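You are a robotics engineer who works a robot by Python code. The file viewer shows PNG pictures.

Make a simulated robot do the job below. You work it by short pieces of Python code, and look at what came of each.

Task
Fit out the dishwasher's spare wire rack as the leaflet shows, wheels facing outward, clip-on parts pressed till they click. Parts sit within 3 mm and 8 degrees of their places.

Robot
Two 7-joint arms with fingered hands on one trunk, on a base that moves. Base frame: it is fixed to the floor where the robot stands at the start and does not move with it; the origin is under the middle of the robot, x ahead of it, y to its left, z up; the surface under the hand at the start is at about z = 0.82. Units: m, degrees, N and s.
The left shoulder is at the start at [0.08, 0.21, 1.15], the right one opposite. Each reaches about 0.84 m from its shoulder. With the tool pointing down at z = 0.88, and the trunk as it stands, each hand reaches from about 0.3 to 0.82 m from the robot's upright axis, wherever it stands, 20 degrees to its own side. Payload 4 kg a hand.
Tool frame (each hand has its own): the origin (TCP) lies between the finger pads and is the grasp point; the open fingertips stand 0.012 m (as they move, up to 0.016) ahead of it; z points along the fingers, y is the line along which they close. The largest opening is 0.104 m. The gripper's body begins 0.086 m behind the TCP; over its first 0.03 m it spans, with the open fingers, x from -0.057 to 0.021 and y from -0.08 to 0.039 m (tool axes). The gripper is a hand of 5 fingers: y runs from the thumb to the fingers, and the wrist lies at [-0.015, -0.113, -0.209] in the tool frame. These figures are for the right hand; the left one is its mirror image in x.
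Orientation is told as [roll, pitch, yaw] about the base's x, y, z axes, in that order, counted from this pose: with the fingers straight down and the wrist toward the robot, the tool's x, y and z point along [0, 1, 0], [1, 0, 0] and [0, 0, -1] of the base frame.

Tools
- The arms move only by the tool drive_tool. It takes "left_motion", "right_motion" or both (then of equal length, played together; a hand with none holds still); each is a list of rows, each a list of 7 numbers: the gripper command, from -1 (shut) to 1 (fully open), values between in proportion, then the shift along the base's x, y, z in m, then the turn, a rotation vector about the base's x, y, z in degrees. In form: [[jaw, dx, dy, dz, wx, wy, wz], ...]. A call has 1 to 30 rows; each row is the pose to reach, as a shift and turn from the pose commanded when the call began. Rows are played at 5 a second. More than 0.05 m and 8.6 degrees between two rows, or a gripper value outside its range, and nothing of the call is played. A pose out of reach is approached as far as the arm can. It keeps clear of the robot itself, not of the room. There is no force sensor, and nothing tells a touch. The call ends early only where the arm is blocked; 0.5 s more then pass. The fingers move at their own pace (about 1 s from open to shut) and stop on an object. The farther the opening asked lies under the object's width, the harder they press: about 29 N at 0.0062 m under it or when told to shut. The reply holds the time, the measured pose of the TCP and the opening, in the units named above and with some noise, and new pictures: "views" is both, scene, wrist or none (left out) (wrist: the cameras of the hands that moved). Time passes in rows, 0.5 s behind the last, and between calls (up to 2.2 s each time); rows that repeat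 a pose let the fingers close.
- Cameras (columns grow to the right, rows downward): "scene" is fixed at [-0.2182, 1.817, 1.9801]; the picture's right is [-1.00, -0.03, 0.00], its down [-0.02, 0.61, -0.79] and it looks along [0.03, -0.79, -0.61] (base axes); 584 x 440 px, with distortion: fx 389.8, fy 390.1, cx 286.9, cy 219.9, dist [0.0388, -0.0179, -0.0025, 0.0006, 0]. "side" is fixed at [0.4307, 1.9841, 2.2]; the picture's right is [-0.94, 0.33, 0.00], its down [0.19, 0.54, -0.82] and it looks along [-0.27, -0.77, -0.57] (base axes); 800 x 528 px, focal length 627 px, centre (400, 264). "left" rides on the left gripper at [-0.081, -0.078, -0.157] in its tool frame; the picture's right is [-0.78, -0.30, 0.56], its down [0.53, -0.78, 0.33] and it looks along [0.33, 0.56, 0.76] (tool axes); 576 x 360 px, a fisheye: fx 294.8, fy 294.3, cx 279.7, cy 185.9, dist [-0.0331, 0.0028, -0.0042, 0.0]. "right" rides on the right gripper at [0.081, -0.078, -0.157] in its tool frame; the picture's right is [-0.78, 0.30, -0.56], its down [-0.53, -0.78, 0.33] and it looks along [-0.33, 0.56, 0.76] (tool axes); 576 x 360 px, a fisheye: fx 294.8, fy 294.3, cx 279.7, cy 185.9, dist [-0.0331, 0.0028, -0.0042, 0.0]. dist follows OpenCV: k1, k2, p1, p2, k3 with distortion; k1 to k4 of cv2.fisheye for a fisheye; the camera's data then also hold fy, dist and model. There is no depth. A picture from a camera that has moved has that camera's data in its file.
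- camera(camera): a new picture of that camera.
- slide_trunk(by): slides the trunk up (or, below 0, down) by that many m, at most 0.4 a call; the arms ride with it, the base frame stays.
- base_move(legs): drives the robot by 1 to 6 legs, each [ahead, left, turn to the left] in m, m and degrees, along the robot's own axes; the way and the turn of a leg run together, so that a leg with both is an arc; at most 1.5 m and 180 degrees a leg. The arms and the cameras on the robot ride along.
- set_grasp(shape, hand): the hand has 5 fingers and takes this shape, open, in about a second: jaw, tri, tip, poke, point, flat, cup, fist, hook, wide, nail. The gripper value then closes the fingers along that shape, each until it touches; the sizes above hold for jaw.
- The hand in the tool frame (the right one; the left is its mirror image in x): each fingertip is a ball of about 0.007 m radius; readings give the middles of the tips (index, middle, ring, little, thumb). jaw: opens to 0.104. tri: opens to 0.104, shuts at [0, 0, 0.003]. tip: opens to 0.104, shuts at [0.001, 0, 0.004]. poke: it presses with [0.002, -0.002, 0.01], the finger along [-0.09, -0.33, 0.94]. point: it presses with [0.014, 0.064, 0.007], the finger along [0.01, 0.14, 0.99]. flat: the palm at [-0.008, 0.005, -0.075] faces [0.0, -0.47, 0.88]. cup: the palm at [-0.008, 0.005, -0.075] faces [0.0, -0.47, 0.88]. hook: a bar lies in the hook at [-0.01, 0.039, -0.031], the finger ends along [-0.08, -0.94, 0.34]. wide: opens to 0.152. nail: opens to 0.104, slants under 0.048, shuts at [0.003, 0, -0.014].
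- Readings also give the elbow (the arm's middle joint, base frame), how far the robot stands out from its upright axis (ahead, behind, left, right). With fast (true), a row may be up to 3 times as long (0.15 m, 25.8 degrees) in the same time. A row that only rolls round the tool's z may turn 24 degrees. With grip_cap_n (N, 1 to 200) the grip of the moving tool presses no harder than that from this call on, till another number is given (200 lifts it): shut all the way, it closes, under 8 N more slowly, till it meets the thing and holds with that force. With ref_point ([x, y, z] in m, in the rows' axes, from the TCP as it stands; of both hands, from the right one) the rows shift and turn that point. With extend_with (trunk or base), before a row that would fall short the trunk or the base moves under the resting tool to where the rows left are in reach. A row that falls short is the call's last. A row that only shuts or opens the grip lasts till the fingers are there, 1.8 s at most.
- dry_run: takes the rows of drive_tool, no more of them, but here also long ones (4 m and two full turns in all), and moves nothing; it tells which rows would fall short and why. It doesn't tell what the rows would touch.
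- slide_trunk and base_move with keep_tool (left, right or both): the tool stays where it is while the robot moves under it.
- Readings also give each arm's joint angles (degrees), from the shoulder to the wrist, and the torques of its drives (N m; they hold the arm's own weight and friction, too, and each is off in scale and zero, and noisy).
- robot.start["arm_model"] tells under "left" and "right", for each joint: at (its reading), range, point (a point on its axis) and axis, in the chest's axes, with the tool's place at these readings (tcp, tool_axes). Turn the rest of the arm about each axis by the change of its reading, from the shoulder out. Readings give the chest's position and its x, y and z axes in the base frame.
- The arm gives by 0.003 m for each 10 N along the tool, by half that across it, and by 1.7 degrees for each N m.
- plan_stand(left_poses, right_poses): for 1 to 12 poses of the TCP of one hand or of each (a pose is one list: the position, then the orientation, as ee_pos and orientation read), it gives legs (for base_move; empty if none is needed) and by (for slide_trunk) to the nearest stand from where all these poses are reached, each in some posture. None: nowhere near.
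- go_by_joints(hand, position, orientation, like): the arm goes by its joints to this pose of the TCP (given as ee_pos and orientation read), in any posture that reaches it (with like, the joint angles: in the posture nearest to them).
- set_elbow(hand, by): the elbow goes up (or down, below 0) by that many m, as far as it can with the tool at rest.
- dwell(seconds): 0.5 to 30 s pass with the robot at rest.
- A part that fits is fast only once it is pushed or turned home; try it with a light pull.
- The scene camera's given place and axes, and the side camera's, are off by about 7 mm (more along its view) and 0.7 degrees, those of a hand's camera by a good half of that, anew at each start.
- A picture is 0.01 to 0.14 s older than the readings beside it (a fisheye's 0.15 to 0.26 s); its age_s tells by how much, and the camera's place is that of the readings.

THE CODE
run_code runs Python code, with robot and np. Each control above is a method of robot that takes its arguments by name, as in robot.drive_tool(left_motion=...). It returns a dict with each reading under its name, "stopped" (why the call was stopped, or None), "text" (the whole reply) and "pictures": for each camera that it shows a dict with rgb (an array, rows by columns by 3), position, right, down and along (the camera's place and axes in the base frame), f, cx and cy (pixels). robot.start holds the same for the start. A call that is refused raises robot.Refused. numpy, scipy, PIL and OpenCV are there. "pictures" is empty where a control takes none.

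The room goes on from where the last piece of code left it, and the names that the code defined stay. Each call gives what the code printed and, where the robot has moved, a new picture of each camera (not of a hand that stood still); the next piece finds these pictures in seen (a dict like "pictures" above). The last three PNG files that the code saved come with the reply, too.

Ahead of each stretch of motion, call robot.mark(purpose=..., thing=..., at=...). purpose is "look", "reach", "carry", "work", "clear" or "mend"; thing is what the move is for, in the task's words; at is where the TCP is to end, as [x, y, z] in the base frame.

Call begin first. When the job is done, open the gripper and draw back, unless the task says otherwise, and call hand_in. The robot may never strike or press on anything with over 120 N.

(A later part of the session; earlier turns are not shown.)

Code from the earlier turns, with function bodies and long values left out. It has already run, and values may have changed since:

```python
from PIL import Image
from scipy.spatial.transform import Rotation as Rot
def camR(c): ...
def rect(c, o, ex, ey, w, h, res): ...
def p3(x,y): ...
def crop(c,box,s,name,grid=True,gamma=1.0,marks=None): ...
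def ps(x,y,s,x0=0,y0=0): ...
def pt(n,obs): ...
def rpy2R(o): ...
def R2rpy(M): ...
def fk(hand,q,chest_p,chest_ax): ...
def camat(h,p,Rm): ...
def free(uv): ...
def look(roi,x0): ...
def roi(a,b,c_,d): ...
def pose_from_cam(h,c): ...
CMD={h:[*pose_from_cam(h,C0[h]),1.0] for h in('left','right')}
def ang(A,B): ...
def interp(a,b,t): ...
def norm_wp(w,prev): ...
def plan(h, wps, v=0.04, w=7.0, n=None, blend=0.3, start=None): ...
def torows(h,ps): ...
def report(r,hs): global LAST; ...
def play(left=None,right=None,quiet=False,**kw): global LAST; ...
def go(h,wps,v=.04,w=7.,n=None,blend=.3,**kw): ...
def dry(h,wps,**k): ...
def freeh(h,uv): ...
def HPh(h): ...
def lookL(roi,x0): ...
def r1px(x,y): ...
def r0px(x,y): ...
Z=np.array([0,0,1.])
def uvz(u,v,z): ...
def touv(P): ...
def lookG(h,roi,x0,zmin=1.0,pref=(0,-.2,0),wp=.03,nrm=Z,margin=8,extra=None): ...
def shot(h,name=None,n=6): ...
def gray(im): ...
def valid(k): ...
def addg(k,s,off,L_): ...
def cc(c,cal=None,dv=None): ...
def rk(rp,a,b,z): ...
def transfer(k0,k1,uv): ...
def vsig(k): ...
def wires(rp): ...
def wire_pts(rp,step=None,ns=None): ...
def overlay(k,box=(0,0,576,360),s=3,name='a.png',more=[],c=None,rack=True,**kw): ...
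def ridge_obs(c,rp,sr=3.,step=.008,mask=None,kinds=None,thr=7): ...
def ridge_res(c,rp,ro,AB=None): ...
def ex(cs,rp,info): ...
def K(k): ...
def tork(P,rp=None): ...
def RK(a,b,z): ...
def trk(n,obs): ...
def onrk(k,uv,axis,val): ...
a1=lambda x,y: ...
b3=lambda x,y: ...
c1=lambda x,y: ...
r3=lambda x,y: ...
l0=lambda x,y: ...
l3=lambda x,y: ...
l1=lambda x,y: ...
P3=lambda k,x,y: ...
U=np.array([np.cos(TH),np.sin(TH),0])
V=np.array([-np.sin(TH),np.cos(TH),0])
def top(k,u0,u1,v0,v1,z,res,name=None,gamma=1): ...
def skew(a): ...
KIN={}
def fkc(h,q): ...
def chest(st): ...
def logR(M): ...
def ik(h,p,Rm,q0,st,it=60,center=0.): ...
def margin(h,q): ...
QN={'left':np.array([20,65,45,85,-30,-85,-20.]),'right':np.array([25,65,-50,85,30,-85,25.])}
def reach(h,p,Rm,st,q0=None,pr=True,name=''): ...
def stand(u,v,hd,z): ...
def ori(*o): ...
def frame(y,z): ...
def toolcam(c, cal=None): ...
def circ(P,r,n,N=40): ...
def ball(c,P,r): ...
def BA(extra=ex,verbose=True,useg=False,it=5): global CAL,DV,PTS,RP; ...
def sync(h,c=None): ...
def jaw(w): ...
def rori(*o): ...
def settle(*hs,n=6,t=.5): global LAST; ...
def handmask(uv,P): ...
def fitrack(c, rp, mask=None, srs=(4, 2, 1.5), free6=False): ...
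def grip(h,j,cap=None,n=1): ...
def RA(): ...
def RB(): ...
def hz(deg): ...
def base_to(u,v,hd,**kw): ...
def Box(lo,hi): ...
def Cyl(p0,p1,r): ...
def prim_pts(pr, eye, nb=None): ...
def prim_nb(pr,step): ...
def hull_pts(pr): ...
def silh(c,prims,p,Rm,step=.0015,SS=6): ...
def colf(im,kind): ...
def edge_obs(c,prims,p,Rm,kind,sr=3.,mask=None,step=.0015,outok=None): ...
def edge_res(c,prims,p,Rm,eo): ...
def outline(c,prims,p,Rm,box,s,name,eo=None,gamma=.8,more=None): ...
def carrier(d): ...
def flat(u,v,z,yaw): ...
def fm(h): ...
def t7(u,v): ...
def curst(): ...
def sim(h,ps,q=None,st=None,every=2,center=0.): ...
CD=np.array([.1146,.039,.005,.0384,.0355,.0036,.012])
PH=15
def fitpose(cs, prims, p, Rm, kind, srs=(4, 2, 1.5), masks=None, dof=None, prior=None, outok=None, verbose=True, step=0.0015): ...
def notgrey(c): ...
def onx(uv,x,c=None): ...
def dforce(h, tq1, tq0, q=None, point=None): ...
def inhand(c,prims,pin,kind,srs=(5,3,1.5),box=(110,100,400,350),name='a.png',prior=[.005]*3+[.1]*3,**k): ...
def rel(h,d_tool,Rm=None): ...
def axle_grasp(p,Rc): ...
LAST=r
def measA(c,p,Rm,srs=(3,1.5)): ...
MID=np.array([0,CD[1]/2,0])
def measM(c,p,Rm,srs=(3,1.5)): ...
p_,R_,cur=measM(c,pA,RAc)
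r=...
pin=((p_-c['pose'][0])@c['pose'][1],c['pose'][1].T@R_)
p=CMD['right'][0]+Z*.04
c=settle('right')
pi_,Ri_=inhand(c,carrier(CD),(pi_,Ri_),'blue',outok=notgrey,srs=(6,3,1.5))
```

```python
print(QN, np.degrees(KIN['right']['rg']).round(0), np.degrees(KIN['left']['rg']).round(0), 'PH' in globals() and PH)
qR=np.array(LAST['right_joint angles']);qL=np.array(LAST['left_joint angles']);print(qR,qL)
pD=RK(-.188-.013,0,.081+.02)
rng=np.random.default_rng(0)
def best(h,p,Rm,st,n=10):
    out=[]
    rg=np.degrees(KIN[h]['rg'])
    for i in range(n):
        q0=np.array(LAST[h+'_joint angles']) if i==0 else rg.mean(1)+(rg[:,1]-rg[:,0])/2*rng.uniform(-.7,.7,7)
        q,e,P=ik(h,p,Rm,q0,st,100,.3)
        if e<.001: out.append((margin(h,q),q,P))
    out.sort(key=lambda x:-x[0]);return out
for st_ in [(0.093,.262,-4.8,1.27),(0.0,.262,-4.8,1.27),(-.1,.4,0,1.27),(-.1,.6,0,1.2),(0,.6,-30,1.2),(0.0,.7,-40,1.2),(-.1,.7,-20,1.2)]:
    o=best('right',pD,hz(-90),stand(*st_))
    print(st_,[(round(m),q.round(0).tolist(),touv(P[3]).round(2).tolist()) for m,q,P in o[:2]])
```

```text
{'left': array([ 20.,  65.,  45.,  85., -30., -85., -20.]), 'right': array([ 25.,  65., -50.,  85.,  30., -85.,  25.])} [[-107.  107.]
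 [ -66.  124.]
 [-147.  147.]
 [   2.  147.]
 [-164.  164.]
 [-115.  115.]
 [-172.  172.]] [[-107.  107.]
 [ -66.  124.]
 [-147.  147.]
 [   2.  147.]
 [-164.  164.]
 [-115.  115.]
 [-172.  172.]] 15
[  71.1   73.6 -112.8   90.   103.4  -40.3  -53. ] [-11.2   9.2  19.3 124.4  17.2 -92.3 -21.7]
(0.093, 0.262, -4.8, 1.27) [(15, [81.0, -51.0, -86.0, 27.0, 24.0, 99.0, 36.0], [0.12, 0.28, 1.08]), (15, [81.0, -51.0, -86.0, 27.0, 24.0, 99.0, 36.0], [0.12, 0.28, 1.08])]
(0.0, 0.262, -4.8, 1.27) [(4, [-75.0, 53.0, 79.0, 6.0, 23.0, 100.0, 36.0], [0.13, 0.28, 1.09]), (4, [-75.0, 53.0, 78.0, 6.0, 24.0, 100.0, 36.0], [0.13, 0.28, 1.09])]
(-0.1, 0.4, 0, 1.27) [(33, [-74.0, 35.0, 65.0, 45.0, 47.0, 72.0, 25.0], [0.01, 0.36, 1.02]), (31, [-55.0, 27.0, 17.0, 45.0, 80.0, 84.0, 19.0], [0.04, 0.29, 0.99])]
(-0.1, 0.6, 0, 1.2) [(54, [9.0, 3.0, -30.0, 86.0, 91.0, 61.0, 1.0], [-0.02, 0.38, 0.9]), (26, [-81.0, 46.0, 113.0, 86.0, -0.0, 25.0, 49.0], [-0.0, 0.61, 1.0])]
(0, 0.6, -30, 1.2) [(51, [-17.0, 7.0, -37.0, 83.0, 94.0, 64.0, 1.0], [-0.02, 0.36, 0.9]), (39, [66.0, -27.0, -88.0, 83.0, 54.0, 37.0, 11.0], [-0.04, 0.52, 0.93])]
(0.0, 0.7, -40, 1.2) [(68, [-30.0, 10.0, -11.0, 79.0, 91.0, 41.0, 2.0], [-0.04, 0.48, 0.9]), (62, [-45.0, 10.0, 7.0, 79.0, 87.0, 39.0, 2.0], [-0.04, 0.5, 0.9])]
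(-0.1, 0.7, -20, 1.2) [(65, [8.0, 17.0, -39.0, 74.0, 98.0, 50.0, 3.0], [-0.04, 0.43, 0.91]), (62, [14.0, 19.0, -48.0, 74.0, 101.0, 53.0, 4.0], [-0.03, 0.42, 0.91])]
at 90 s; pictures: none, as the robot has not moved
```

```python
def carR(yaw,t,roll=0):
    h_=U*np.cos(np.radians(yaw))+V*np.sin(np.radians(yaw));t=np.radians(t)
    e2=np.cos(t)*h_-np.sin(t)*Z;n=np.cos(t)*Z+np.sin(t)*h_;Rc=np.array([np.cross(e2,n),e2,n]).T
    return Rc@Rot.from_euler('y',roll,degrees=True).as_matrix()
def leftgrip(pc,Rc,sg,d=.0065,back=0.):
    # ball centres d below the top edge; sg=-1 thumb on axle side
    RL=frame(sg*Rc[:,2],Rc[:,1]);return pc+Rc@np.array([0,d-.0035-back,-.0025]),RL
def rightfor(pc,Rc):
    RR=Rc@Ri_.T;return pc-RR@pi_,RR
st=curst()
def follow(h,q,p0,R0,p1,R1,N=8):
    mm=99;W=[]
    for s in np.linspace(0,1,N+1)[1:]:
        p,Rm,_=interp([p0,R0,0],[p1,R1,0],s);q,e,P=ik(h,p,Rm,q,st,25,center=.2);mm=min(mm,margin(h,q) if e<.002 else -e*1e3)
    return mm,q,P
import time;t0=time.time();res={-1:[],1:[]}
for (u,v,z) in [(.52,.08,1.0)]:
  for yaw in range(-180,60,30):
    for t in (-30,0,30,60):
        pc=uvz(u,v,z);Rc=carR(yaw,t);pr,RR=rightfor(pc,Rc)
        mr,qr,Pr=follow('right',qR,*CMD['right'][:2],pr,RR)
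        if mr<5: continue
        for sg in(-1,1):
            pl,RL=leftgrip(pc,Rc,sg);ml,ql,Pl=follow('left',qL,*CMD['left'][:2],pl,RL)
            if ml>5: print(sg,(u,v,z),yaw,t,'R m%.0f rot%.0f'%(mr,ang(CMD['right'][1],RR)),qr.round(0),'L m%.0f rot%.0f'%(ml,ang(CMD['left'][1],RL)),ql.round(0),'el',touv(Pl[3]).round(2),'wr',touv(Pl[5]).round(2))
print(time.time()-t0)
```

```text
1 (0.52, 0.08, 1.0) -120 30 R m18 rot88 [  82.   50. -104.  129.   21.  -69.   83.] L m18 rot105 [ -13.   45.  -13.   33.  105.  -97. -102.] el [0.38 0.41 1.05] wr [0.65 0.28 1.  ]
-1 (0.52, 0.08, 1.0) -90 -30 R m12 rot61 [  28.   85. -102.  116.   39. -103.   71.] L m7 rot152 [ -6.  13. -19.  77.  86. -62.  93.] el [0.24 0.46 0.98] wr [0.51 0.31 0.99]
-1 (0.52, 0.08, 1.0) -90 0 R m25 rot54 [ 58.  65. -89. 122.  38. -82.  54.] L m6 rot138 [-21.  21.  -4.  90.  46. -81. 126.] el [0.27 0.43 0.98] wr [0.51 0.29 1.11]
1 (0.52, 0.08, 1.0) -90 0 R m25 rot54 [ 58.  65. -89. 122.  38. -82.  54.] L m23 rot101 [ -34.   25.   25.   41.  121.  -89. -123.] el [0.27 0.39 0.99] wr [0.54 0.29 0.88]
1 (0.52, 0.08, 1.0) -90 30 R m25 rot61 [ 81.  42. -84. 115.  59. -68.  27.] L m24 rot82 [-23.  18.   7.  72.  95. -69. -92.] el [0.26 0.43 0.98] wr [0.54 0.32 1.  ]
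-1 (0.52, 0.08, 1.0) -90 60 R m24 rot79 [ 77.  13. -54.  99.  74. -82.   2.] L m7 rot119 [-77.  82.  85.  63. -87. -93. 109.] el [0.22 0.17 1.23] wr [0.51 0.09 1.23]
1 (0.52, 0.08, 1.0) -90 60 R m24 rot79 [ 77.  13. -54.  99.  74. -82.   2.] L m24 rot68 [-15.  26. -10.  85.  61. -72. -57.] el [0.3  0.43 0.99] wr [0.54 0.28 1.12]
-1 (0.52, 0.08, 1.0) -60 -30 R m21 rot38 [ 50.  62. -94. 126.  21. -87.  24.] L m16 rot165 [-32.  -1.  -7.  91.  67. -18. 112.] el [0.17 0.48 0.97] wr [0.39 0.28 0.99]
-1 (0.52, 0.08, 1.0) -60 0 R m32 rot24 [ 63.  62. -84. 114.  59. -70.  11.] L m11 rot157 [-58.  11.  20. 103.  13. -63. 161.] el [0.2  0.43 0.97] wr [0.4  0.25 1.11]
1 (0.52, 0.08, 1.0) -60 0 R m32 rot24 [ 63.  62. -84. 114.  59. -70.  11.] L m5 rot88 [ -44.    8.   11.   61.  159.  -61. -157.] el [0.2  0.44 0.97] wr [0.43 0.27 0.88]
-1 (0.52, 0.08, 1.0) -60 30 R m34 rot38 [ 66.  54. -76.  94.  88. -73.  -7.] L m7 rot151 [-87.  55.  69.  92. -37. -92. 135.] el [0.17 0.22 1.09] wr [0.45 0.18 1.2 ]
1 (0.52, 0.08, 1.0) -60 30 R m34 rot38 [ 66.  54. -76.  94.  88. -73.  -7.] L m22 rot62 [ -35.    0.    2.   92.  103.  -23. -101.] el [0.18 0.47 0.97] wr [0.41 0.29 1.  ]
-1 (0.52, 0.08, 1.0) -60 60 R m31 rot64 [ 60.  45. -67.  72. 107. -84. -15.] L m7 rot147 [-77.  84.  90.  61. -89. -93. 140.] el [0.22 0.16 1.24] wr [0.5  0.08 1.23]
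1 (0.52, 0.08, 1.0) -60 60 R m31 rot64 [ 60.  45. -67.  72. 107. -84. -15.] L m23 rot41 [-31.  13.  -4. 102.  24. -52. -23.] el [0.23 0.43 0.98] wr [0.43 0.26 1.12]
-1 (0.52, 0.08, 1.0) -30 -30 R m23 rot31 [ 67.  57. -90. 124.  45. -65. -22.] L m23 rot178 [ 52. -34. -79.  86.  31.   6. 115.] el [0.06 0.35 1.03] wr [0.31 0.18 0.99]
1 (0.52, 0.08, 1.0) -30 0 R m34 rot6 [ 59.  65. -79. 101.  84. -71. -29.] L m20 rot82 [ 71. -24. -91.  61. -19.  63.  -8.] el [0.12 0.36 1.  ] wr [0.35 0.2  0.88]
-1 (0.52, 0.08, 1.0) -30 30 R m29 rot30 [ 48.  64. -75.  72. 106. -86. -35.] L m7 rot176 [-97.  70.  85.  88. -64. -72. 165.] el [0.11 0.19 1.17] wr [0.41 0.13 1.2 ]
1 (0.52, 0.08, 1.0) -30 30 R m29 rot30 [ 48.  64. -75.  72. 106. -86. -35.] L m20 rot52 [-29.   1. -29.  91. -99. -33.  97.] el [0.19 0.48 0.97] wr [0.32 0.21 1.  ]
1 (0.52, 0.08, 1.0) -30 60 R m10 rot60 [  34.   61.  -68.   39.  118. -105.  -37.] L m22 rot23 [-44.  13. -12. 102. -32. -57.  35.] el [0.23 0.43 0.98] wr [0.35 0.19 1.12]
-1 (0.52, 0.08, 1.0) 0 -30 R m32 rot47 [ 68.  56. -82. 112.  79. -67. -70.] L m21 rot169 [-62.  25. -16.  62. -76. -81. -87.] el [0.24 0.36 0.99] wr [0.29 0.06 0.99]
-1 (0.52, 0.08, 1.0) 0 0 R m34 rot36 [ 49.  70. -78.  86. 101. -81. -62.] L m18 rot164 [ -59.   31.  -13.   77.  -44.  -91. -111.] el [0.26 0.34 1.  ] wr [0.31 0.06 1.11]
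1 (0.52, 0.08, 1.0) 0 0 R m34 rot36 [ 49.  70. -78.  86. 101. -81. -62.] L m16 rot85 [ -48.   27.  -40.   41. -108.  -99.  116.] el [0.28 0.37 1.  ] wr [0.31 0.09 0.88]
-1 (0.52, 0.08, 1.0) 0 30 R m14 rot47 [  30.   73.  -80.   52.  115. -101.  -61.] L m7 rot160 [ -25.   59.  -61.   74.   27. -104.  -95.] el [0.42 0.35 1.11] wr [0.4  0.06 1.2 ]
1 (0.52, 0.08, 1.0) 0 30 R m14 rot47 [  30.   73.  -80.   52.  115. -101.  -61.] L m20 rot57 [-53.  20. -26.  71. -88. -82.  91.] el [0.25 0.39 0.98] wr [0.28 0.09 1.  ]
-1 (0.52, 0.08, 1.0) 30 0 R m22 rot66 [ 37.  76. -82.  73. 111. -93. -89.] L m7 rot145 [-75.  53.  21.  41. -69. -97. -88.] el [0.22 0.24 1.08] wr [ 0.35 -0.04  1.11]
7.867914199829102
at 90 s; pictures: none, as the robot has not moved
```

```python
t0=time.time();res=[]
for (u,v,z) in [(.52,.08,1.0),(.52,-.05,1.0),(.5,.2,1.05),(.6,.05,1.02)]:
  for yaw in range(-165,-30,15):
    for t in (0,25,50,75,100):
      for ro in (-30,0,30):
        pc=uvz(u,v,z);Rc=carR(yaw,t,ro);pr,RR=rightfor(pc,Rc)
        pl,RL=leftgrip(pc,Rc,-1)
        if ang(CMD['left'][1],RL)>150 or ang(CMD['right'][1],RR)>130: continue
        ml,ql,Pl=follow('left',qL,*CMD['left'][:2],pl,RL,6)
        if ml<6: continue
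        mr,qr,Pr=follow('right',qR,*CMD['right'][:2],pr,RR,6)
        if mr<6: continue
        res.append((ang(CMD['left'][1],RL)+.7*ang(CMD['right'][1],RR)-1.5*min(margin('left',ql),margin('right',qr),30),(u,v,z),yaw,t,ro,'R m%.0f rot%.0f'%(mr,ang(CMD['right'][1],RR)),qr.round(0).tolist(),'L m%.0f rot%.0f'%(ml,ang(CMD['left'][1],RL)),ql.round(0).tolist(),'el',touv(Pl[3]).round(2).tolist(),'wr',touv(Pl[5]).round(2).tolist()))
res.sort(key=lambda x:x[0])
for r in res[:25]: print(round(r[0]),*r[1:])
print(time.time()-t0)
```

```text
112 (0.6, 0.05, 1.02) -75 25 30 R m24 rot59 [78.0, 23.0, -69.0, 106.0, 61.0, -53.0, -10.0] L m21 rot115 [-57.0, 40.0, 28.0, 82.0, -12.0, -83.0, 117.0] el [0.27, 0.3, 1.03] wr [0.5, 0.18, 1.19]
115 (0.6, 0.05, 1.02) -60 25 30 R m30 rot48 [68.0, 33.0, -61.0, 94.0, 82.0, -60.0, -26.0] L m24 rot126 [-66.0, 42.0, 34.0, 82.0, -27.0, -80.0, 133.0] el [0.24, 0.28, 1.04] wr [0.47, 0.15, 1.19]
117 (0.6, 0.05, 1.02) -135 50 30 R m8 rot122 [75.0, 28.0, -118.0, 115.0, -47.0, -76.0, 127.0] L m12 rot60 [-41.0, 60.0, 18.0, 54.0, -6.0, -96.0, 54.0] el [0.36, 0.28, 1.11] wr [0.6, 0.14, 1.23]
117 (0.6, 0.05, 1.02) -120 25 30 R m15 rot97 [75.0, 26.0, -105.0, 120.0, -30.0, -70.0, 83.0] L m11 rot87 [-27.0, 50.0, 4.0, 60.0, 28.0, -90.0, 75.0] el [0.37, 0.35, 1.06] wr [0.62, 0.21, 1.19]
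119 (0.6, 0.05, 1.02) -60 0 30 R m28 rot38 [74.0, 35.0, -72.0, 106.0, 65.0, -52.0, -30.0] L m24 rot135 [-64.0, 23.0, 28.0, 89.0, -11.0, -51.0, 144.0] el [0.22, 0.36, 0.99] wr [0.44, 0.19, 1.11]
120 (0.52, -0.05, 1.0) -75 50 30 R m15 rot76 [77.0, 14.0, -33.0, 90.0, 81.0, -84.0, -24.0] L m15 rot106 [-73.0, 65.0, 41.0, 48.0, -50.0, -89.0, 128.0] el [0.23, 0.2, 1.13] wr [0.44, -0.01, 1.21]
121 (0.6, 0.05, 1.02) -75 0 30 R m24 rot49 [80.0, 33.0, -85.0, 115.0, 36.0, -47.0, -0.0] L m21 rot127 [-49.0, 23.0, 20.0, 88.0, 15.0, -55.0, 119.0] el [0.25, 0.38, 0.99] wr [0.48, 0.23, 1.11]
121 (0.6, 0.05, 1.02) -135 25 30 R m15 rot110 [43.0, 8.0, -74.0, 115.0, -51.0, -79.0, 82.0] L m8 rot80 [-22.0, 59.0, -5.0, 45.0, 39.0, -91.0, 61.0] el [0.41, 0.35, 1.1] wr [0.66, 0.2, 1.19]
122 (0.6, 0.05, 1.02) -90 0 30 R m23 rot61 [78.0, 27.0, -91.0, 120.0, 5.0, -54.0, 25.0] L m17 rot119 [-36.0, 28.0, 14.0, 81.0, 33.0, -64.0, 98.0] el [0.28, 0.38, 1.0] wr [0.53, 0.26, 1.11]
123 (0.6, 0.05, 1.02) -120 0 30 R m24 rot88 [37.0, 17.0, -68.0, 116.0, -39.0, -83.0, 51.0] L m9 rot106 [-16.0, 46.0, -7.0, 52.0, 61.0, -80.0, 70.0] el [0.38, 0.39, 1.05] wr [0.64, 0.26, 1.11]
123 (0.6, 0.05, 1.02) -105 25 30 R m15 rot83 [87.0, 34.0, -106.0, 120.0, -9.0, -50.0, 70.0] L m14 rot95 [-36.0, 44.0, 13.0, 71.0, 15.0, -89.0, 88.0] el [0.34, 0.33, 1.04] wr [0.57, 0.21, 1.19]
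123 (0.6, 0.05, 1.02) -75 50 30 R m27 rot76 [70.0, 17.0, -53.0, 95.0, 77.0, -60.0, -11.0] L m15 rot106 [-66.0, 63.0, 48.0, 62.0, -51.0, -91.0, 107.0] el [0.26, 0.21, 1.13] wr [0.52, 0.09, 1.23]
125 (0.6, 0.05, 1.02) -105 0 30 R m23 rot74 [64.0, 19.0, -86.0, 121.0, -21.0, -67.0, 39.0] L m13 rot112 [-24.0, 35.0, 4.0, 69.0, 48.0, -73.0, 83.0] el [0.33, 0.39, 1.01] wr [0.59, 0.27, 1.11]
127 (0.52, -0.05, 1.0) -60 50 30 R m25 rot67 [79.0, 30.0, -50.0, 76.0, 98.0, -86.0, -30.0] L m14 rot119 [-74.0, 70.0, 48.0, 41.0, -60.0, -89.0, 145.0] el [0.23, 0.19, 1.15] wr [0.43, -0.03, 1.21]
128 (0.6, 0.05, 1.02) -150 50 0 R m13 rot121 [81.0, 24.0, -102.0, 121.0, -14.0, -68.0, 105.0] L m7 rot71 [-44.0, 80.0, 50.0, 22.0, -47.0, -96.0, 62.0] el [0.37, 0.23, 1.21] wr [0.63, 0.09, 1.25]
129 (0.6, 0.05, 1.02) -60 50 30 R m33 rot67 [63.0, 32.0, -54.0, 81.0, 95.0, -67.0, -20.0] L m16 rot119 [-69.0, 67.0, 54.0, 58.0, -62.0, -90.0, 124.0] el [0.25, 0.2, 1.14] wr [0.51, 0.07, 1.23]
129 (0.52, -0.05, 1.0) -60 25 30 R m18 rot48 [82.0, 26.0, -49.0, 91.0, 86.0, -83.0, -41.0] L m21 rot126 [-78.0, 46.0, 32.0, 69.0, -37.0, -76.0, 151.0] el [0.21, 0.26, 1.05] wr [0.39, 0.05, 1.17]
129 (0.6, 0.05, 1.02) -165 100 -30 R m21 rot127 [63.0, -14.0, -38.0, 89.0, 111.0, -42.0, -30.0] L m19 rot70 [-62.0, 71.0, 32.0, 29.0, -76.0, -96.0, 94.0] el [0.29, 0.2, 1.16] wr [0.48, -0.03, 1.21]
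130 (0.6, 0.05, 1.02) -75 0 0 R m35 rot39 [54.0, 69.0, -79.0, 101.0, 57.0, -70.0, 23.0] L m12 rot147 [-46.0, 32.0, 27.0, 82.0, 26.0, -76.0, 130.0] el [0.28, 0.34, 1.01] wr [0.53, 0.25, 1.13]
130 (0.6, 0.05, 1.02) -90 75 30 R m23 rot104 [64.0, -2.0, -38.0, 97.0, 78.0, -54.0, -3.0] L m15 rot87 [-61.0, 75.0, 50.0, 35.0, -73.0, -95.0, 99.0] el [0.3, 0.19, 1.18] wr [0.53, 0.02, 1.24]
130 (0.6, 0.05, 1.02) -90 25 30 R m16 rot71 [91.0, 30.0, -96.0, 115.0, 30.0, -40.0, 29.0] L m17 rot105 [-46.0, 41.0, 21.0, 79.0, 2.0, -86.0, 102.0] el [0.3, 0.32, 1.03] wr [0.53, 0.2, 1.19]
131 (0.6, 0.05, 1.02) -135 50 0 R m15 rot108 [89.0, 27.0, -98.0, 119.0, 12.0, -55.0, 81.0] L m7 rot83 [-49.0, 80.0, 59.0, 31.0, -55.0, -97.0, 73.0] el [0.35, 0.22, 1.21] wr [0.62, 0.09, 1.25]
131 (0.6, 0.05, 1.02) -90 0 0 R m35 rot54 [52.0, 71.0, -82.0, 105.0, 47.0, -76.0, 44.0] L m7 rot138 [-31.0, 38.0, 14.0, 71.0, 39.0, -84.0, 117.0] el [0.32, 0.36, 1.02] wr [0.59, 0.26, 1.13]
132 (0.6, 0.05, 1.02) -45 25 30 R m33 rot41 [59.0, 43.0, -57.0, 79.0, 97.0, -69.0, -40.0] L m23 rot138 [-74.0, 47.0, 42.0, 77.0, -44.0, -79.0, 149.0] el [0.22, 0.25, 1.06] wr [0.45, 0.11, 1.19]
132 (0.52, 0.08, 1.0) -120 25 30 R m11 rot97 [72.0, 43.0, -132.0, 129.0, -38.0, -89.0, 110.0] L m9 rot87 [-25.0, 34.0, -4.0, 83.0, 31.0, -94.0, 83.0] el [0.32, 0.39, 1.01] wr [0.54, 0.24, 1.17]
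23.001059532165527
at 90 s; pictures: none, as the robot has not moved
```

```python
pcH=uvz(.585,.02,1.0);RcH=carR(-72,22,30)
pr,RR=rightfor(pcH,RcH);pl,RL=leftgrip(pcH,RcH,-1)
wR=[(pr,RR,-1)];wL=[(pl-RL[:,2]*.05,RL,jaw(.034))]
psL=plan('left',wL,w=6.5);psR=plan('right',wR,n=len(psL))
print(len(psL))
oL=sim('left',psL,every=3,center=.1);oR=sim('right',psR,every=3,center=.1)
r=robot.dry_run(left_motion=torows('left',psL),right_motion=torows('right',psR));print(r['text'])
ps2=psL+[[pl,RL,jaw(.034)]]
r=robot.dry_run(left_motion=torows('left',ps2),right_motion=torows('right',psR+psR[-1:]));print(r['text'])
print(RcH.round(2),touv(pr),touv(pl))
```

```text
21
0 [0.547 0.391 1.   ] [-10.  10.  17. 124.  16. -92. -19.] err 0.0 m 23 el [0.22 0.45 0.97] wr [0.43 0.47 1.19]
3 [0.551 0.343 1.003] [-13.  13.  10. 121.  10. -93.   5.] err 0.0 m 22 el [0.23 0.44 0.97] wr [0.44 0.43 1.2 ]
6 [0.555 0.29  1.005] [-17.  16.   5. 117.   5. -94.  30.] err 0.0 m 21 el [0.25 0.44 0.98] wr [0.45 0.38 1.2 ]
9 [0.559 0.238 1.007] [-22.  19.   3. 112.   3. -93.  55.] err 0.0 m 22 el [0.26 0.43 0.98] wr [0.46 0.34 1.2 ]
12 [0.563 0.185 1.01 ] [-29.  22.   4. 107.   1. -92.  78.] err 0.0 m 23 el [0.27 0.41 0.99] wr [0.46 0.3  1.19]
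15 [0.567 0.133 1.012] [-40.  25.   9. 101.  -2. -89. 100.] err 0.0 m 26 el [0.27 0.38 0.99] wr [0.46 0.26 1.19]
18 [0.571 0.08  1.015] [-56.  31.  24.  94.  -8. -84. 117.] err 0.0 m 31 el [0.25 0.34 1.  ] wr [0.46 0.21 1.18]
20 [0.572 0.063 1.016] [-65.  34.  35.  92. -13. -82. 120.] err 0.0 m 33 el [0.23 0.31 1.02] wr [0.46 0.19 1.18]
0 [ 0.519 -0.022  0.881] [  75.   63. -103.   90.   91.  -51.  -50.] err 0.0 m 32 el [ 0.18 -0.22  1.14] wr [ 0.46 -0.12  1.09]
3 [ 0.529 -0.02   0.899] [ 79.  47. -87.  91.  79. -64. -49.] err 0.0 m 28 el [ 0.16 -0.18  1.07] wr [ 0.46 -0.13  1.1 ]
6 [ 0.539 -0.016  0.918] [ 78.  35. -74.  93.  72. -71. -47.] err 0.0 m 29 el [ 0.16 -0.13  1.02] wr [ 0.45 -0.14  1.1 ]
9 [ 0.55  -0.013  0.938] [ 72.  25. -57.  95.  66. -77. -46.] err 0.0 m 35 el [ 0.17 -0.07  1.  ] wr [ 0.44 -0.14  1.1 ]
12 [ 0.56  -0.01   0.957] [ 65.  19. -44.  97.  63. -78. -43.] err 0.0 m 37 el [ 0.17 -0.04  0.98] wr [ 0.43 -0.14  1.11]
15 [ 0.571 -0.007  0.977] [ 59.  16. -36.  99.  62. -75. -38.] err 0.0 m 40 el [ 0.17 -0.02  0.98] wr [ 0.42 -0.14  1.11]
18 [ 0.581 -0.004  0.996] [ 54.  13. -30. 102.  61. -71. -32.] err 0.0 m 44 el [ 0.17 -0.01  0.98] wr [ 0.41 -0.13  1.11]
20 [ 0.585 -0.003  1.003] [ 52.  12. -27. 102.  61. -70. -30.] err 0.0 m 45 el [0.17 0.   0.98] wr [ 0.41 -0.12  1.11]
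every row is in reach
left fingertips at the last pose, as now bent (base frame): [[0.594, 0.007, 0.999], [0.578, 0.007, 0.991], [0.54, 0.048, 1.03], [0.528, 0.054, 1.028], [0.566, -0.012, 1.032]]
right fingertips at the last pose, as now bent (base frame): [[0.625, -0.066, 1.021], [0.555, -0.1, 1.045], [0.553, -0.118, 1.043], [0.553, -0.131, 1.043], [0.538, -0.067, 0.976]]
every row is in reach
left fingertips at the last pose, as now bent (base frame): [[0.603, -0.038, 0.981], [0.587, -0.038, 0.972], [0.549, 0.003, 1.011], [0.538, 0.009, 1.009], [0.576, -0.057, 1.014]]
right fingertips at the last pose, as now bent (base frame): [[0.625, -0.066, 1.021], [0.555, -0.1, 1.045], [0.553, -0.118, 1.043], [0.553, -0.131, 1.043], [0.538, -0.067, 0.976]]
[[-0.89  0.19 -0.42]
 [ 0.01 -0.91 -0.42]
 [-0.46 -0.37  0.8 ]] [ 0.58468067 -0.00336632  1.00256461] [0.58679774 0.01851221 0.99686877]
at 90 s; pictures: scene, side
```

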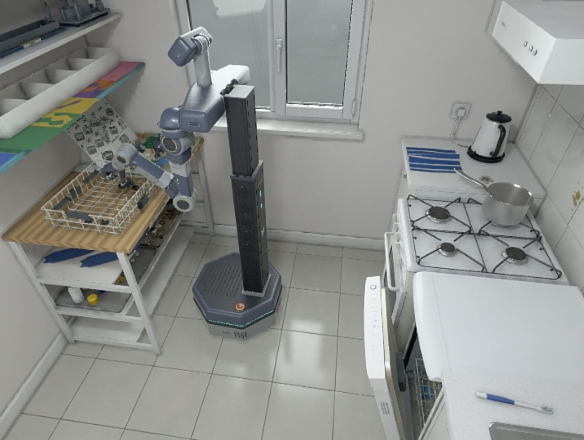

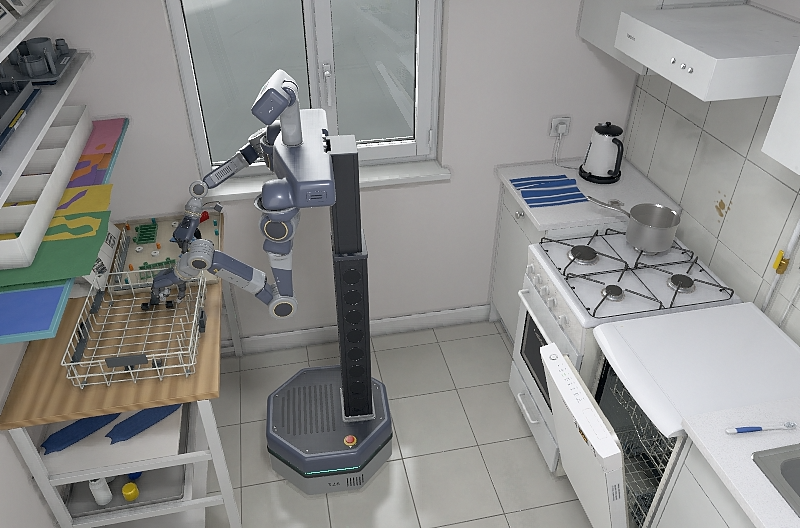

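```python
robot.mark(purpose='carry',thing='first wheel carrier',at=pr.tolist())
play(left=psL,right=psR)
cL,cR=settle('left','right')
pi_,Ri_=inhand(cR,carrier(CD),(pi_,Ri_),'blue',outok=notgrey,srs=(6,3,1.5))
print((pi_+Ri_@MID)*1e3,Ri_.round(3))
```

```text
left t 95.1 pos [0.5756, 0.0009, 1.0147] [-50.9, 53.2, 44.8] err mm [-0.3  0.6 -0.9] deg [ 0.2 -0.1 -0.1] w 0.0333 q [-53.4, 30.9, 17.1, 92.4, -7.2, -83.4, 127.4]
right t 95.1 pos [0.5814, -0.0685, 1.0029] [24.2, -27.8, 0.4] err mm [ 0.5 -1.9  0.3] deg [-0.2  0.1  0.2] w 0.0869 q [84.5, 70.7, -110.0, 103.0, 108.5, -10.0, -22.0]
shot L11
  left act-cmd [-0.8 -0.2 -0.8] [ 0.28  0.06 -0.04] read-cmd [-0.3  0.4 -0.8] w 0.0333 tips [[-9.0, 22.9, 4.2], [8.6, 23.4, 3.9], [0.1, -25.3, 2.3]]
shot R29
  right act-cmd [ 1.1 -2.9  0.2] [-0.28 -0.12  0.07] read-cmd [ 0.6 -3.2 -0.9] w 0.0869 tips [[0.3, 47.6, 5.3], [-8.5, -2.3, -58.8], [0.2, -50.7, 3.1]]
fit n [59] med 0.14 d mm [-0.3 -1.8 -0. ] deg [-0.1  1.3  0.2] sd [ 1.32  0.52  4.26 20.53 53.51  6.96]
[-0.57189838 -0.73965758 13.44649857] [[ 0.014 -0.999 -0.029]
 [-1.    -0.014 -0.002]
 [ 0.002  0.029 -1.   ]]
at 96 s; pictures: scene, right, left, side, a.png
```

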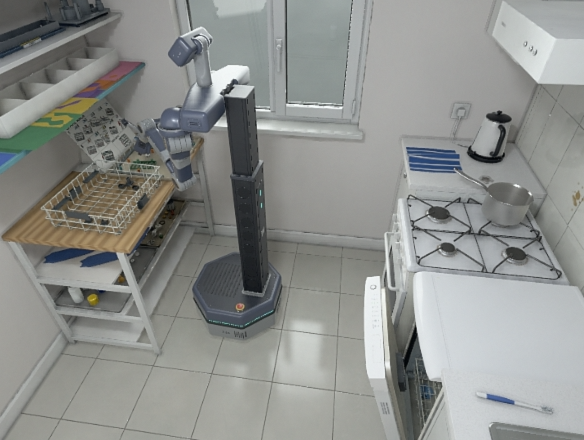

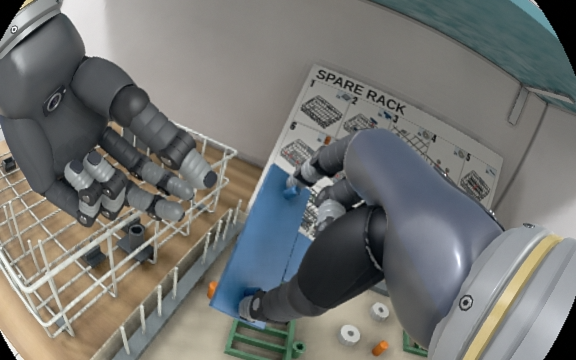

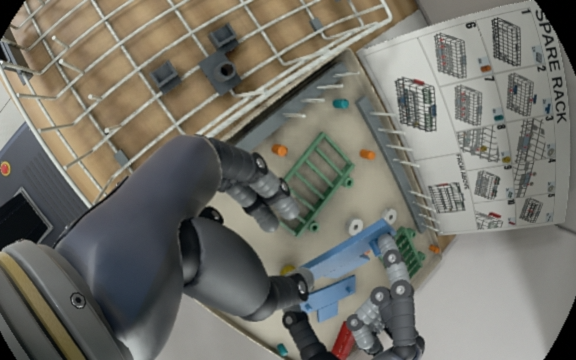

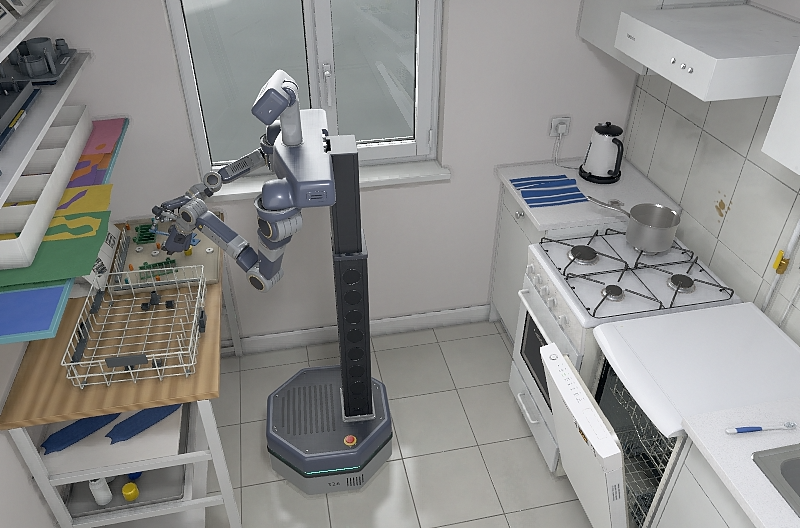

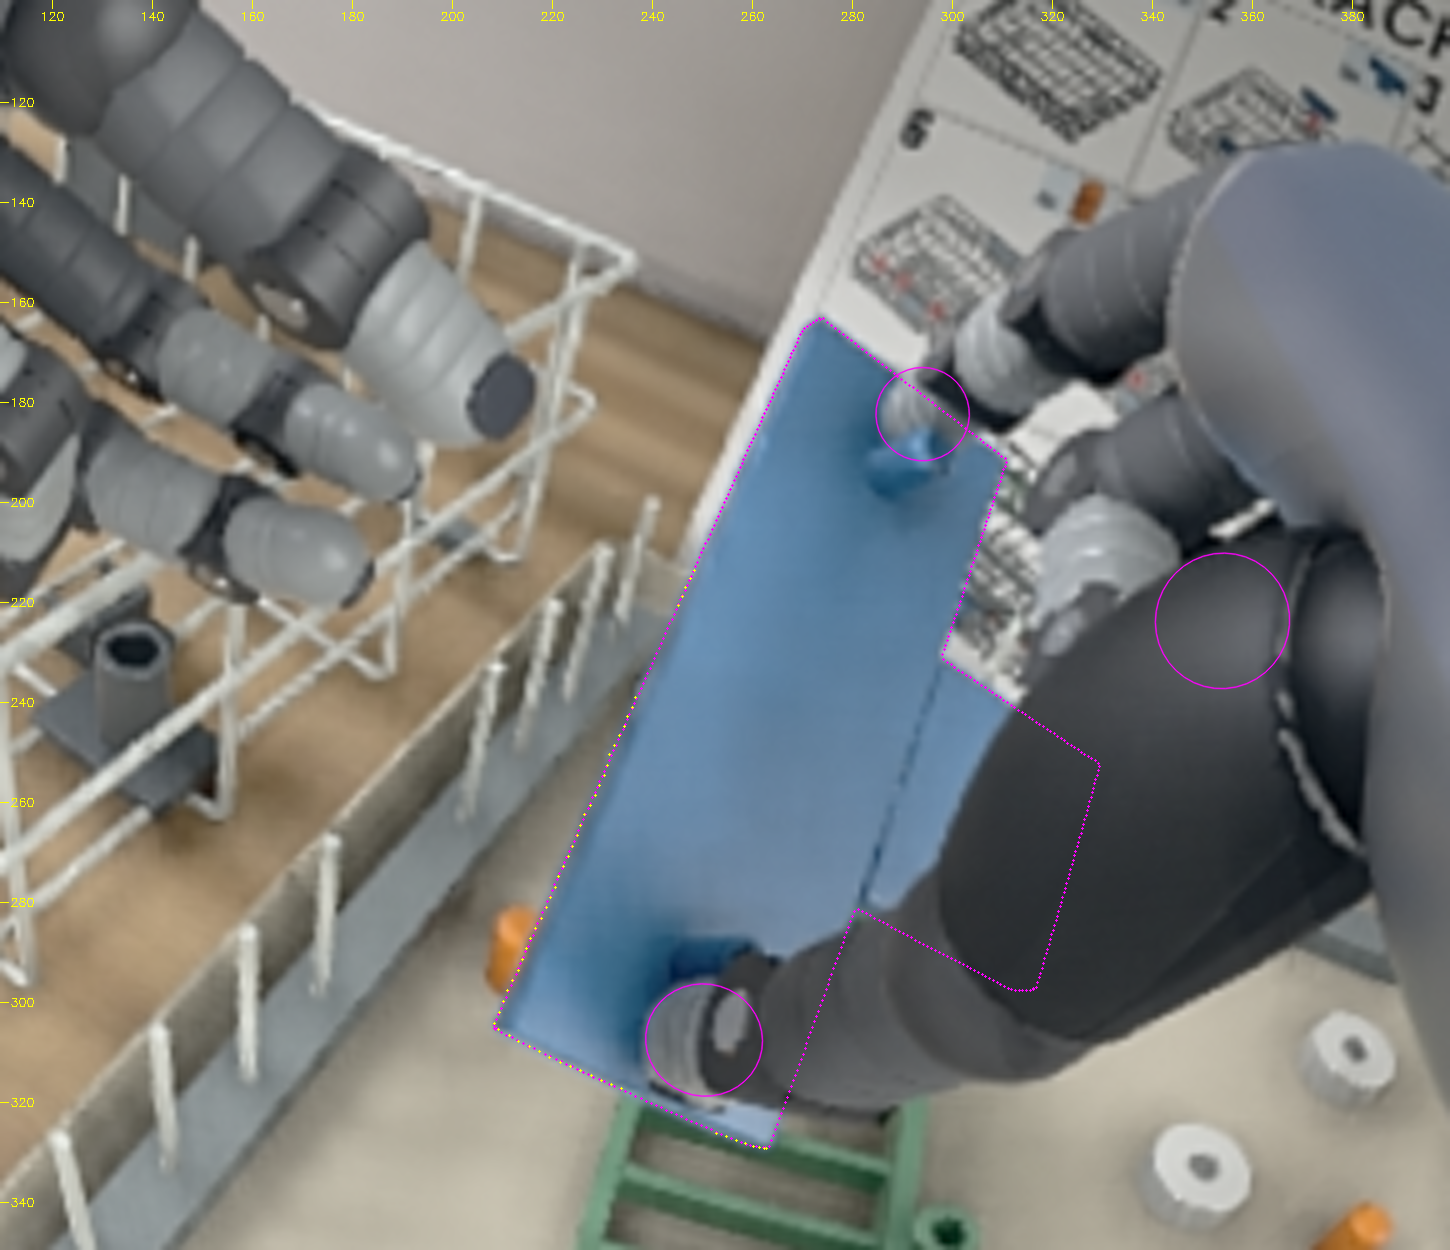

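```python
pi_,Ri_=inhand(cR,carrier(CD),(pi_,Ri_),'blue',srs=(3,1.5),masks=[lambda uv,P:((uv[:,0]<292)&(uv[:,1]<300)&~((uv[:,0]>280)&(uv[:,1]<200)))|(uv[:,0]<235)|((uv[:,1]>195)&(uv[:,1]<235))],name='c.png')
print((pi_+Ri_@MID)*1e3,Ri_.round(3))
tp,tR=cR['pose'];pc=tp+tR@pi_;Rc=tR@Ri_
lp,lR=cL['pose'];print('in left',((pc-lp)@lR*1e3).round(1),(lR.T@Rc).round(3))
outline(cc(cL),carrier(CD),pc,Rc,(260,190,440,340),7,'a.png')
crop(cc(cR),(100,120,260,260),7,'b.png',marks=[ball(cc(cR),lp+lR@t,.007) for t in cL['tips'][[0,1,4]]]);
```

```text
fit n [126] med 0.18 d mm [ 0.   0.  -0.2] deg [-0.1  0.3 -0. ] sd [ 0.37  0.15  1.18 16.38 10.88  5.84]
[-0.53650239 -0.70828957 13.32827568] [[ 0.013 -0.999 -0.035]
 [-1.    -0.013 -0.004]
 [ 0.004  0.035 -0.999]]
in left [-0.5 -4.  49.8] [[ 1.    -0.004  0.004]
 [ 0.004  0.021 -1.   ]
 [ 0.003  1.     0.021]]
at 96 s; pictures: c.png, a.png, b.png
```

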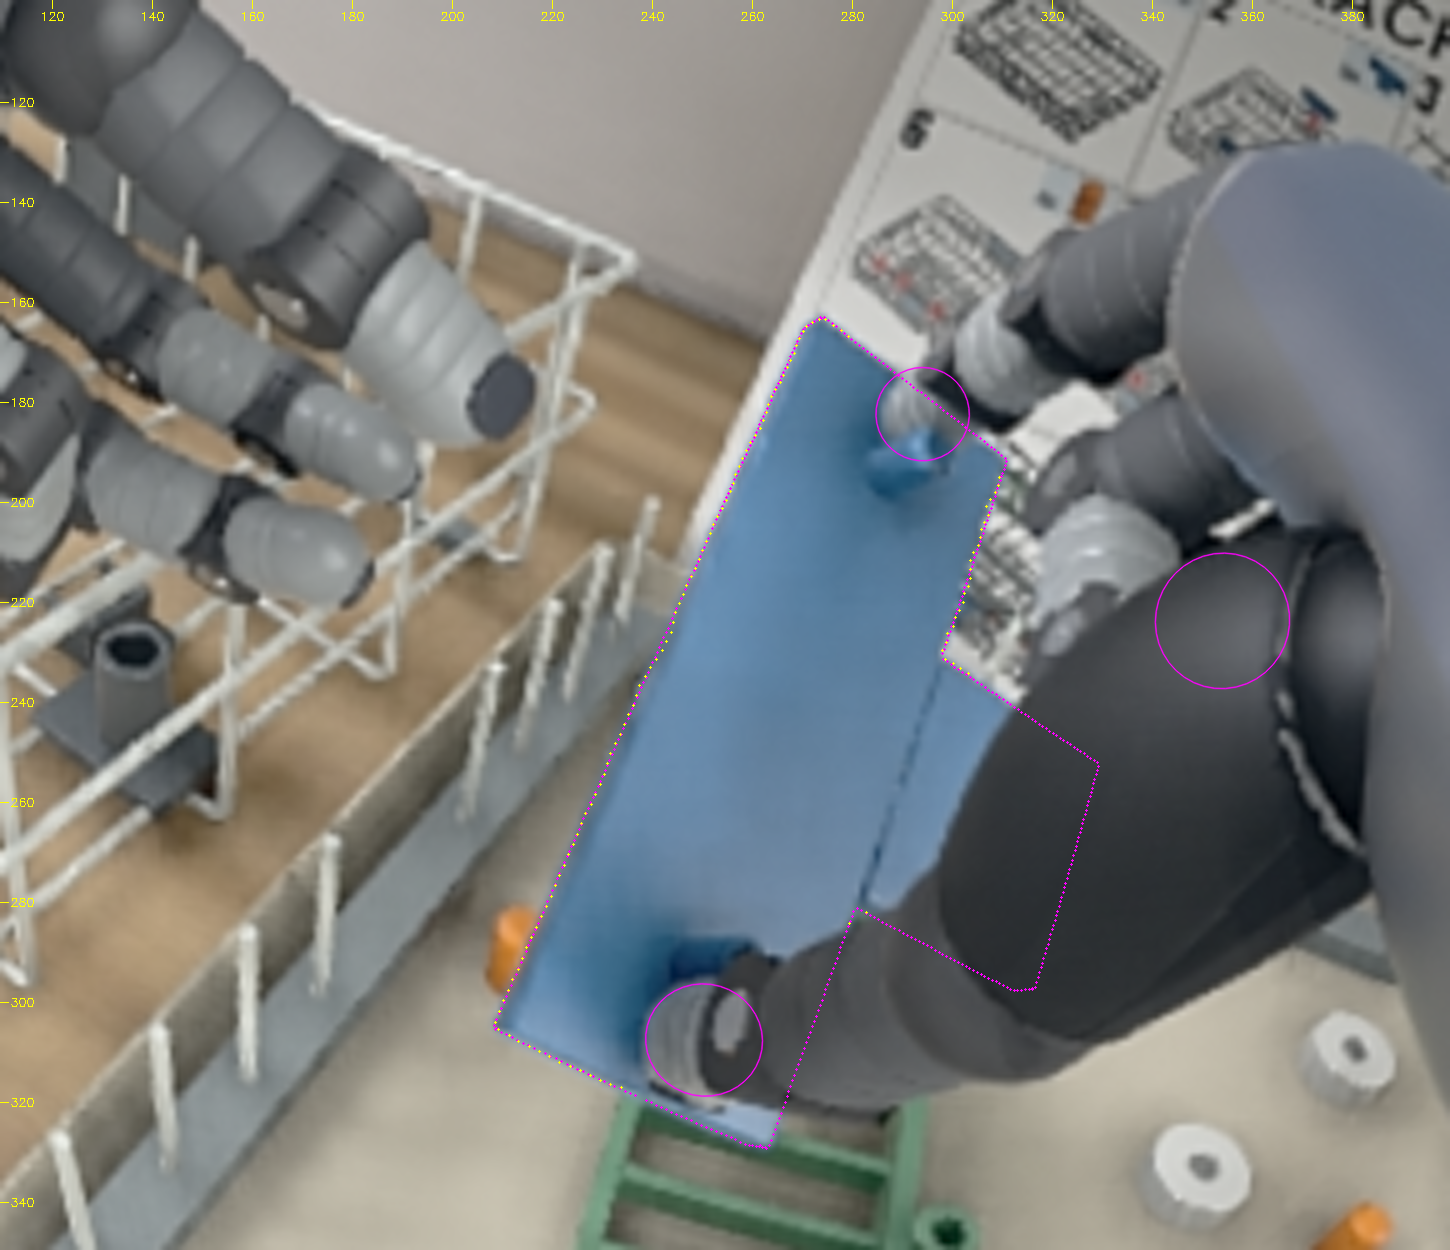

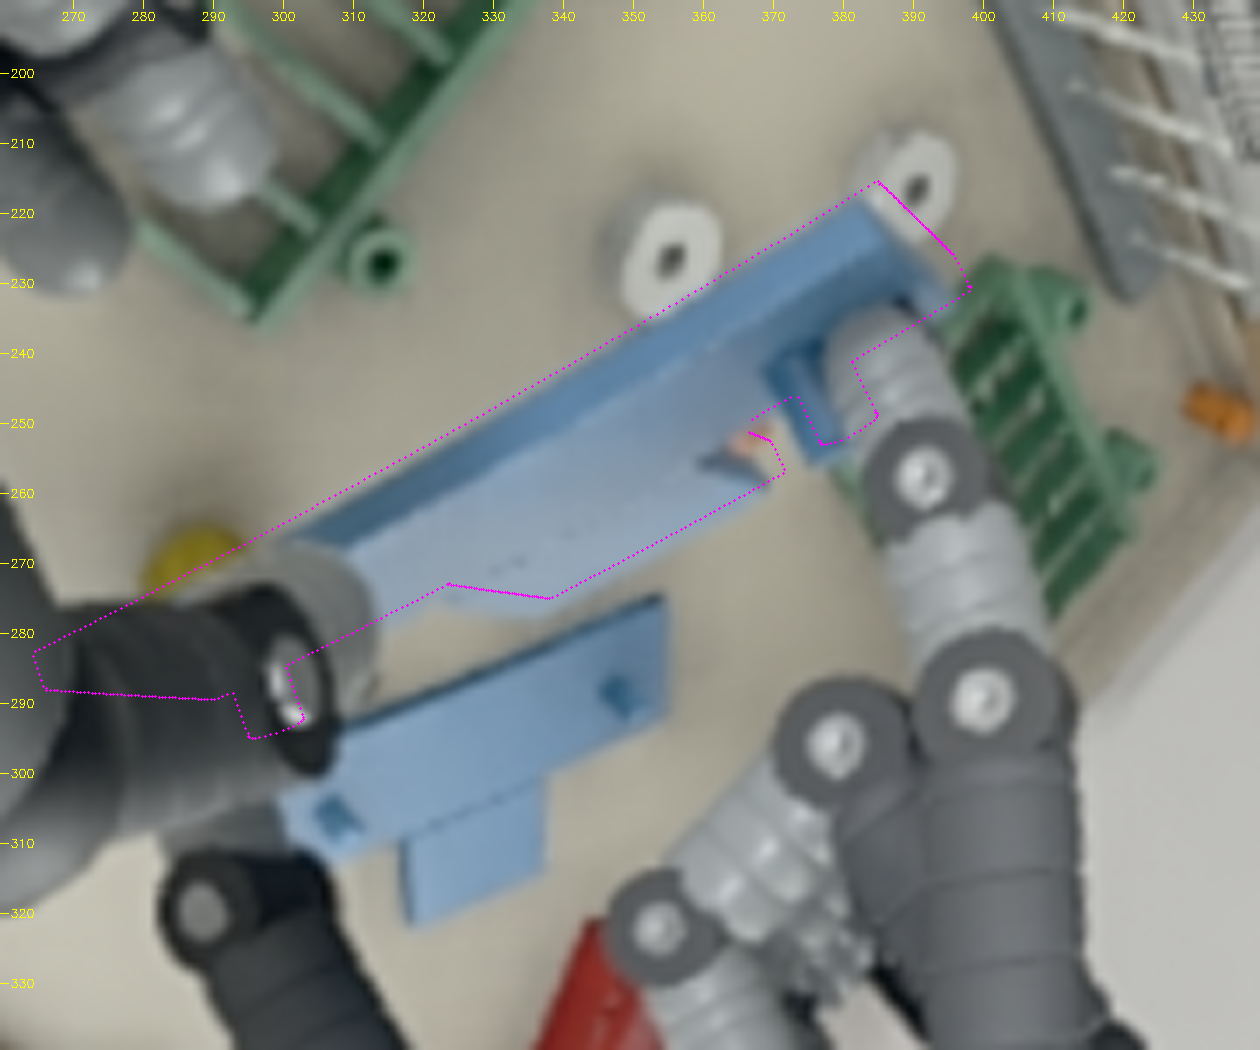

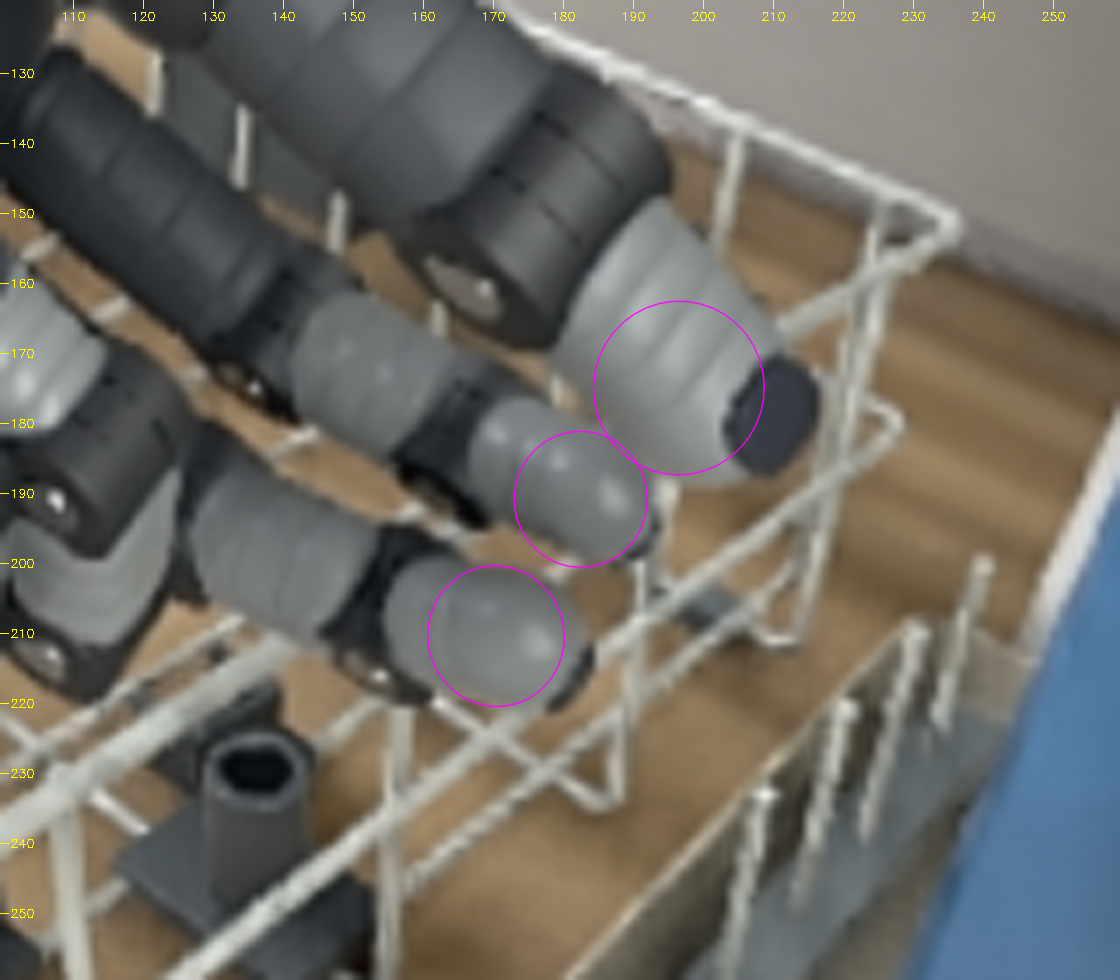

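```python
mL=lambda uv,P:(uv[:,0]>316)&(uv[:,1]<279)&~((uv[:,0]>377)&(uv[:,1]>233))&~((uv[:,0]>340)&(uv[:,1]>272))
p2,R2,E=fitpose([cc(cL)],carrier(CD),pc,Rc,'blue',srs=(5,3,2),masks=[mL],dof=np.eye(6)[:,:3],prior=[.001]*3)
print('in left',((p2-lp)@lR*1e3).round(1))
outline(cc(cL),carrier(CD),p2,R2,(260,190,440,340),7,'a.png',E[0]);
```

```text
fit n [85] med 0.34 d mm [-3.4  1.6  0.8] deg [0. 0. 0.] sd [0.4  1.24 1.15]
in left [ 2.2 -5.4 47.4]
at 96 s; pictures: a.png
```

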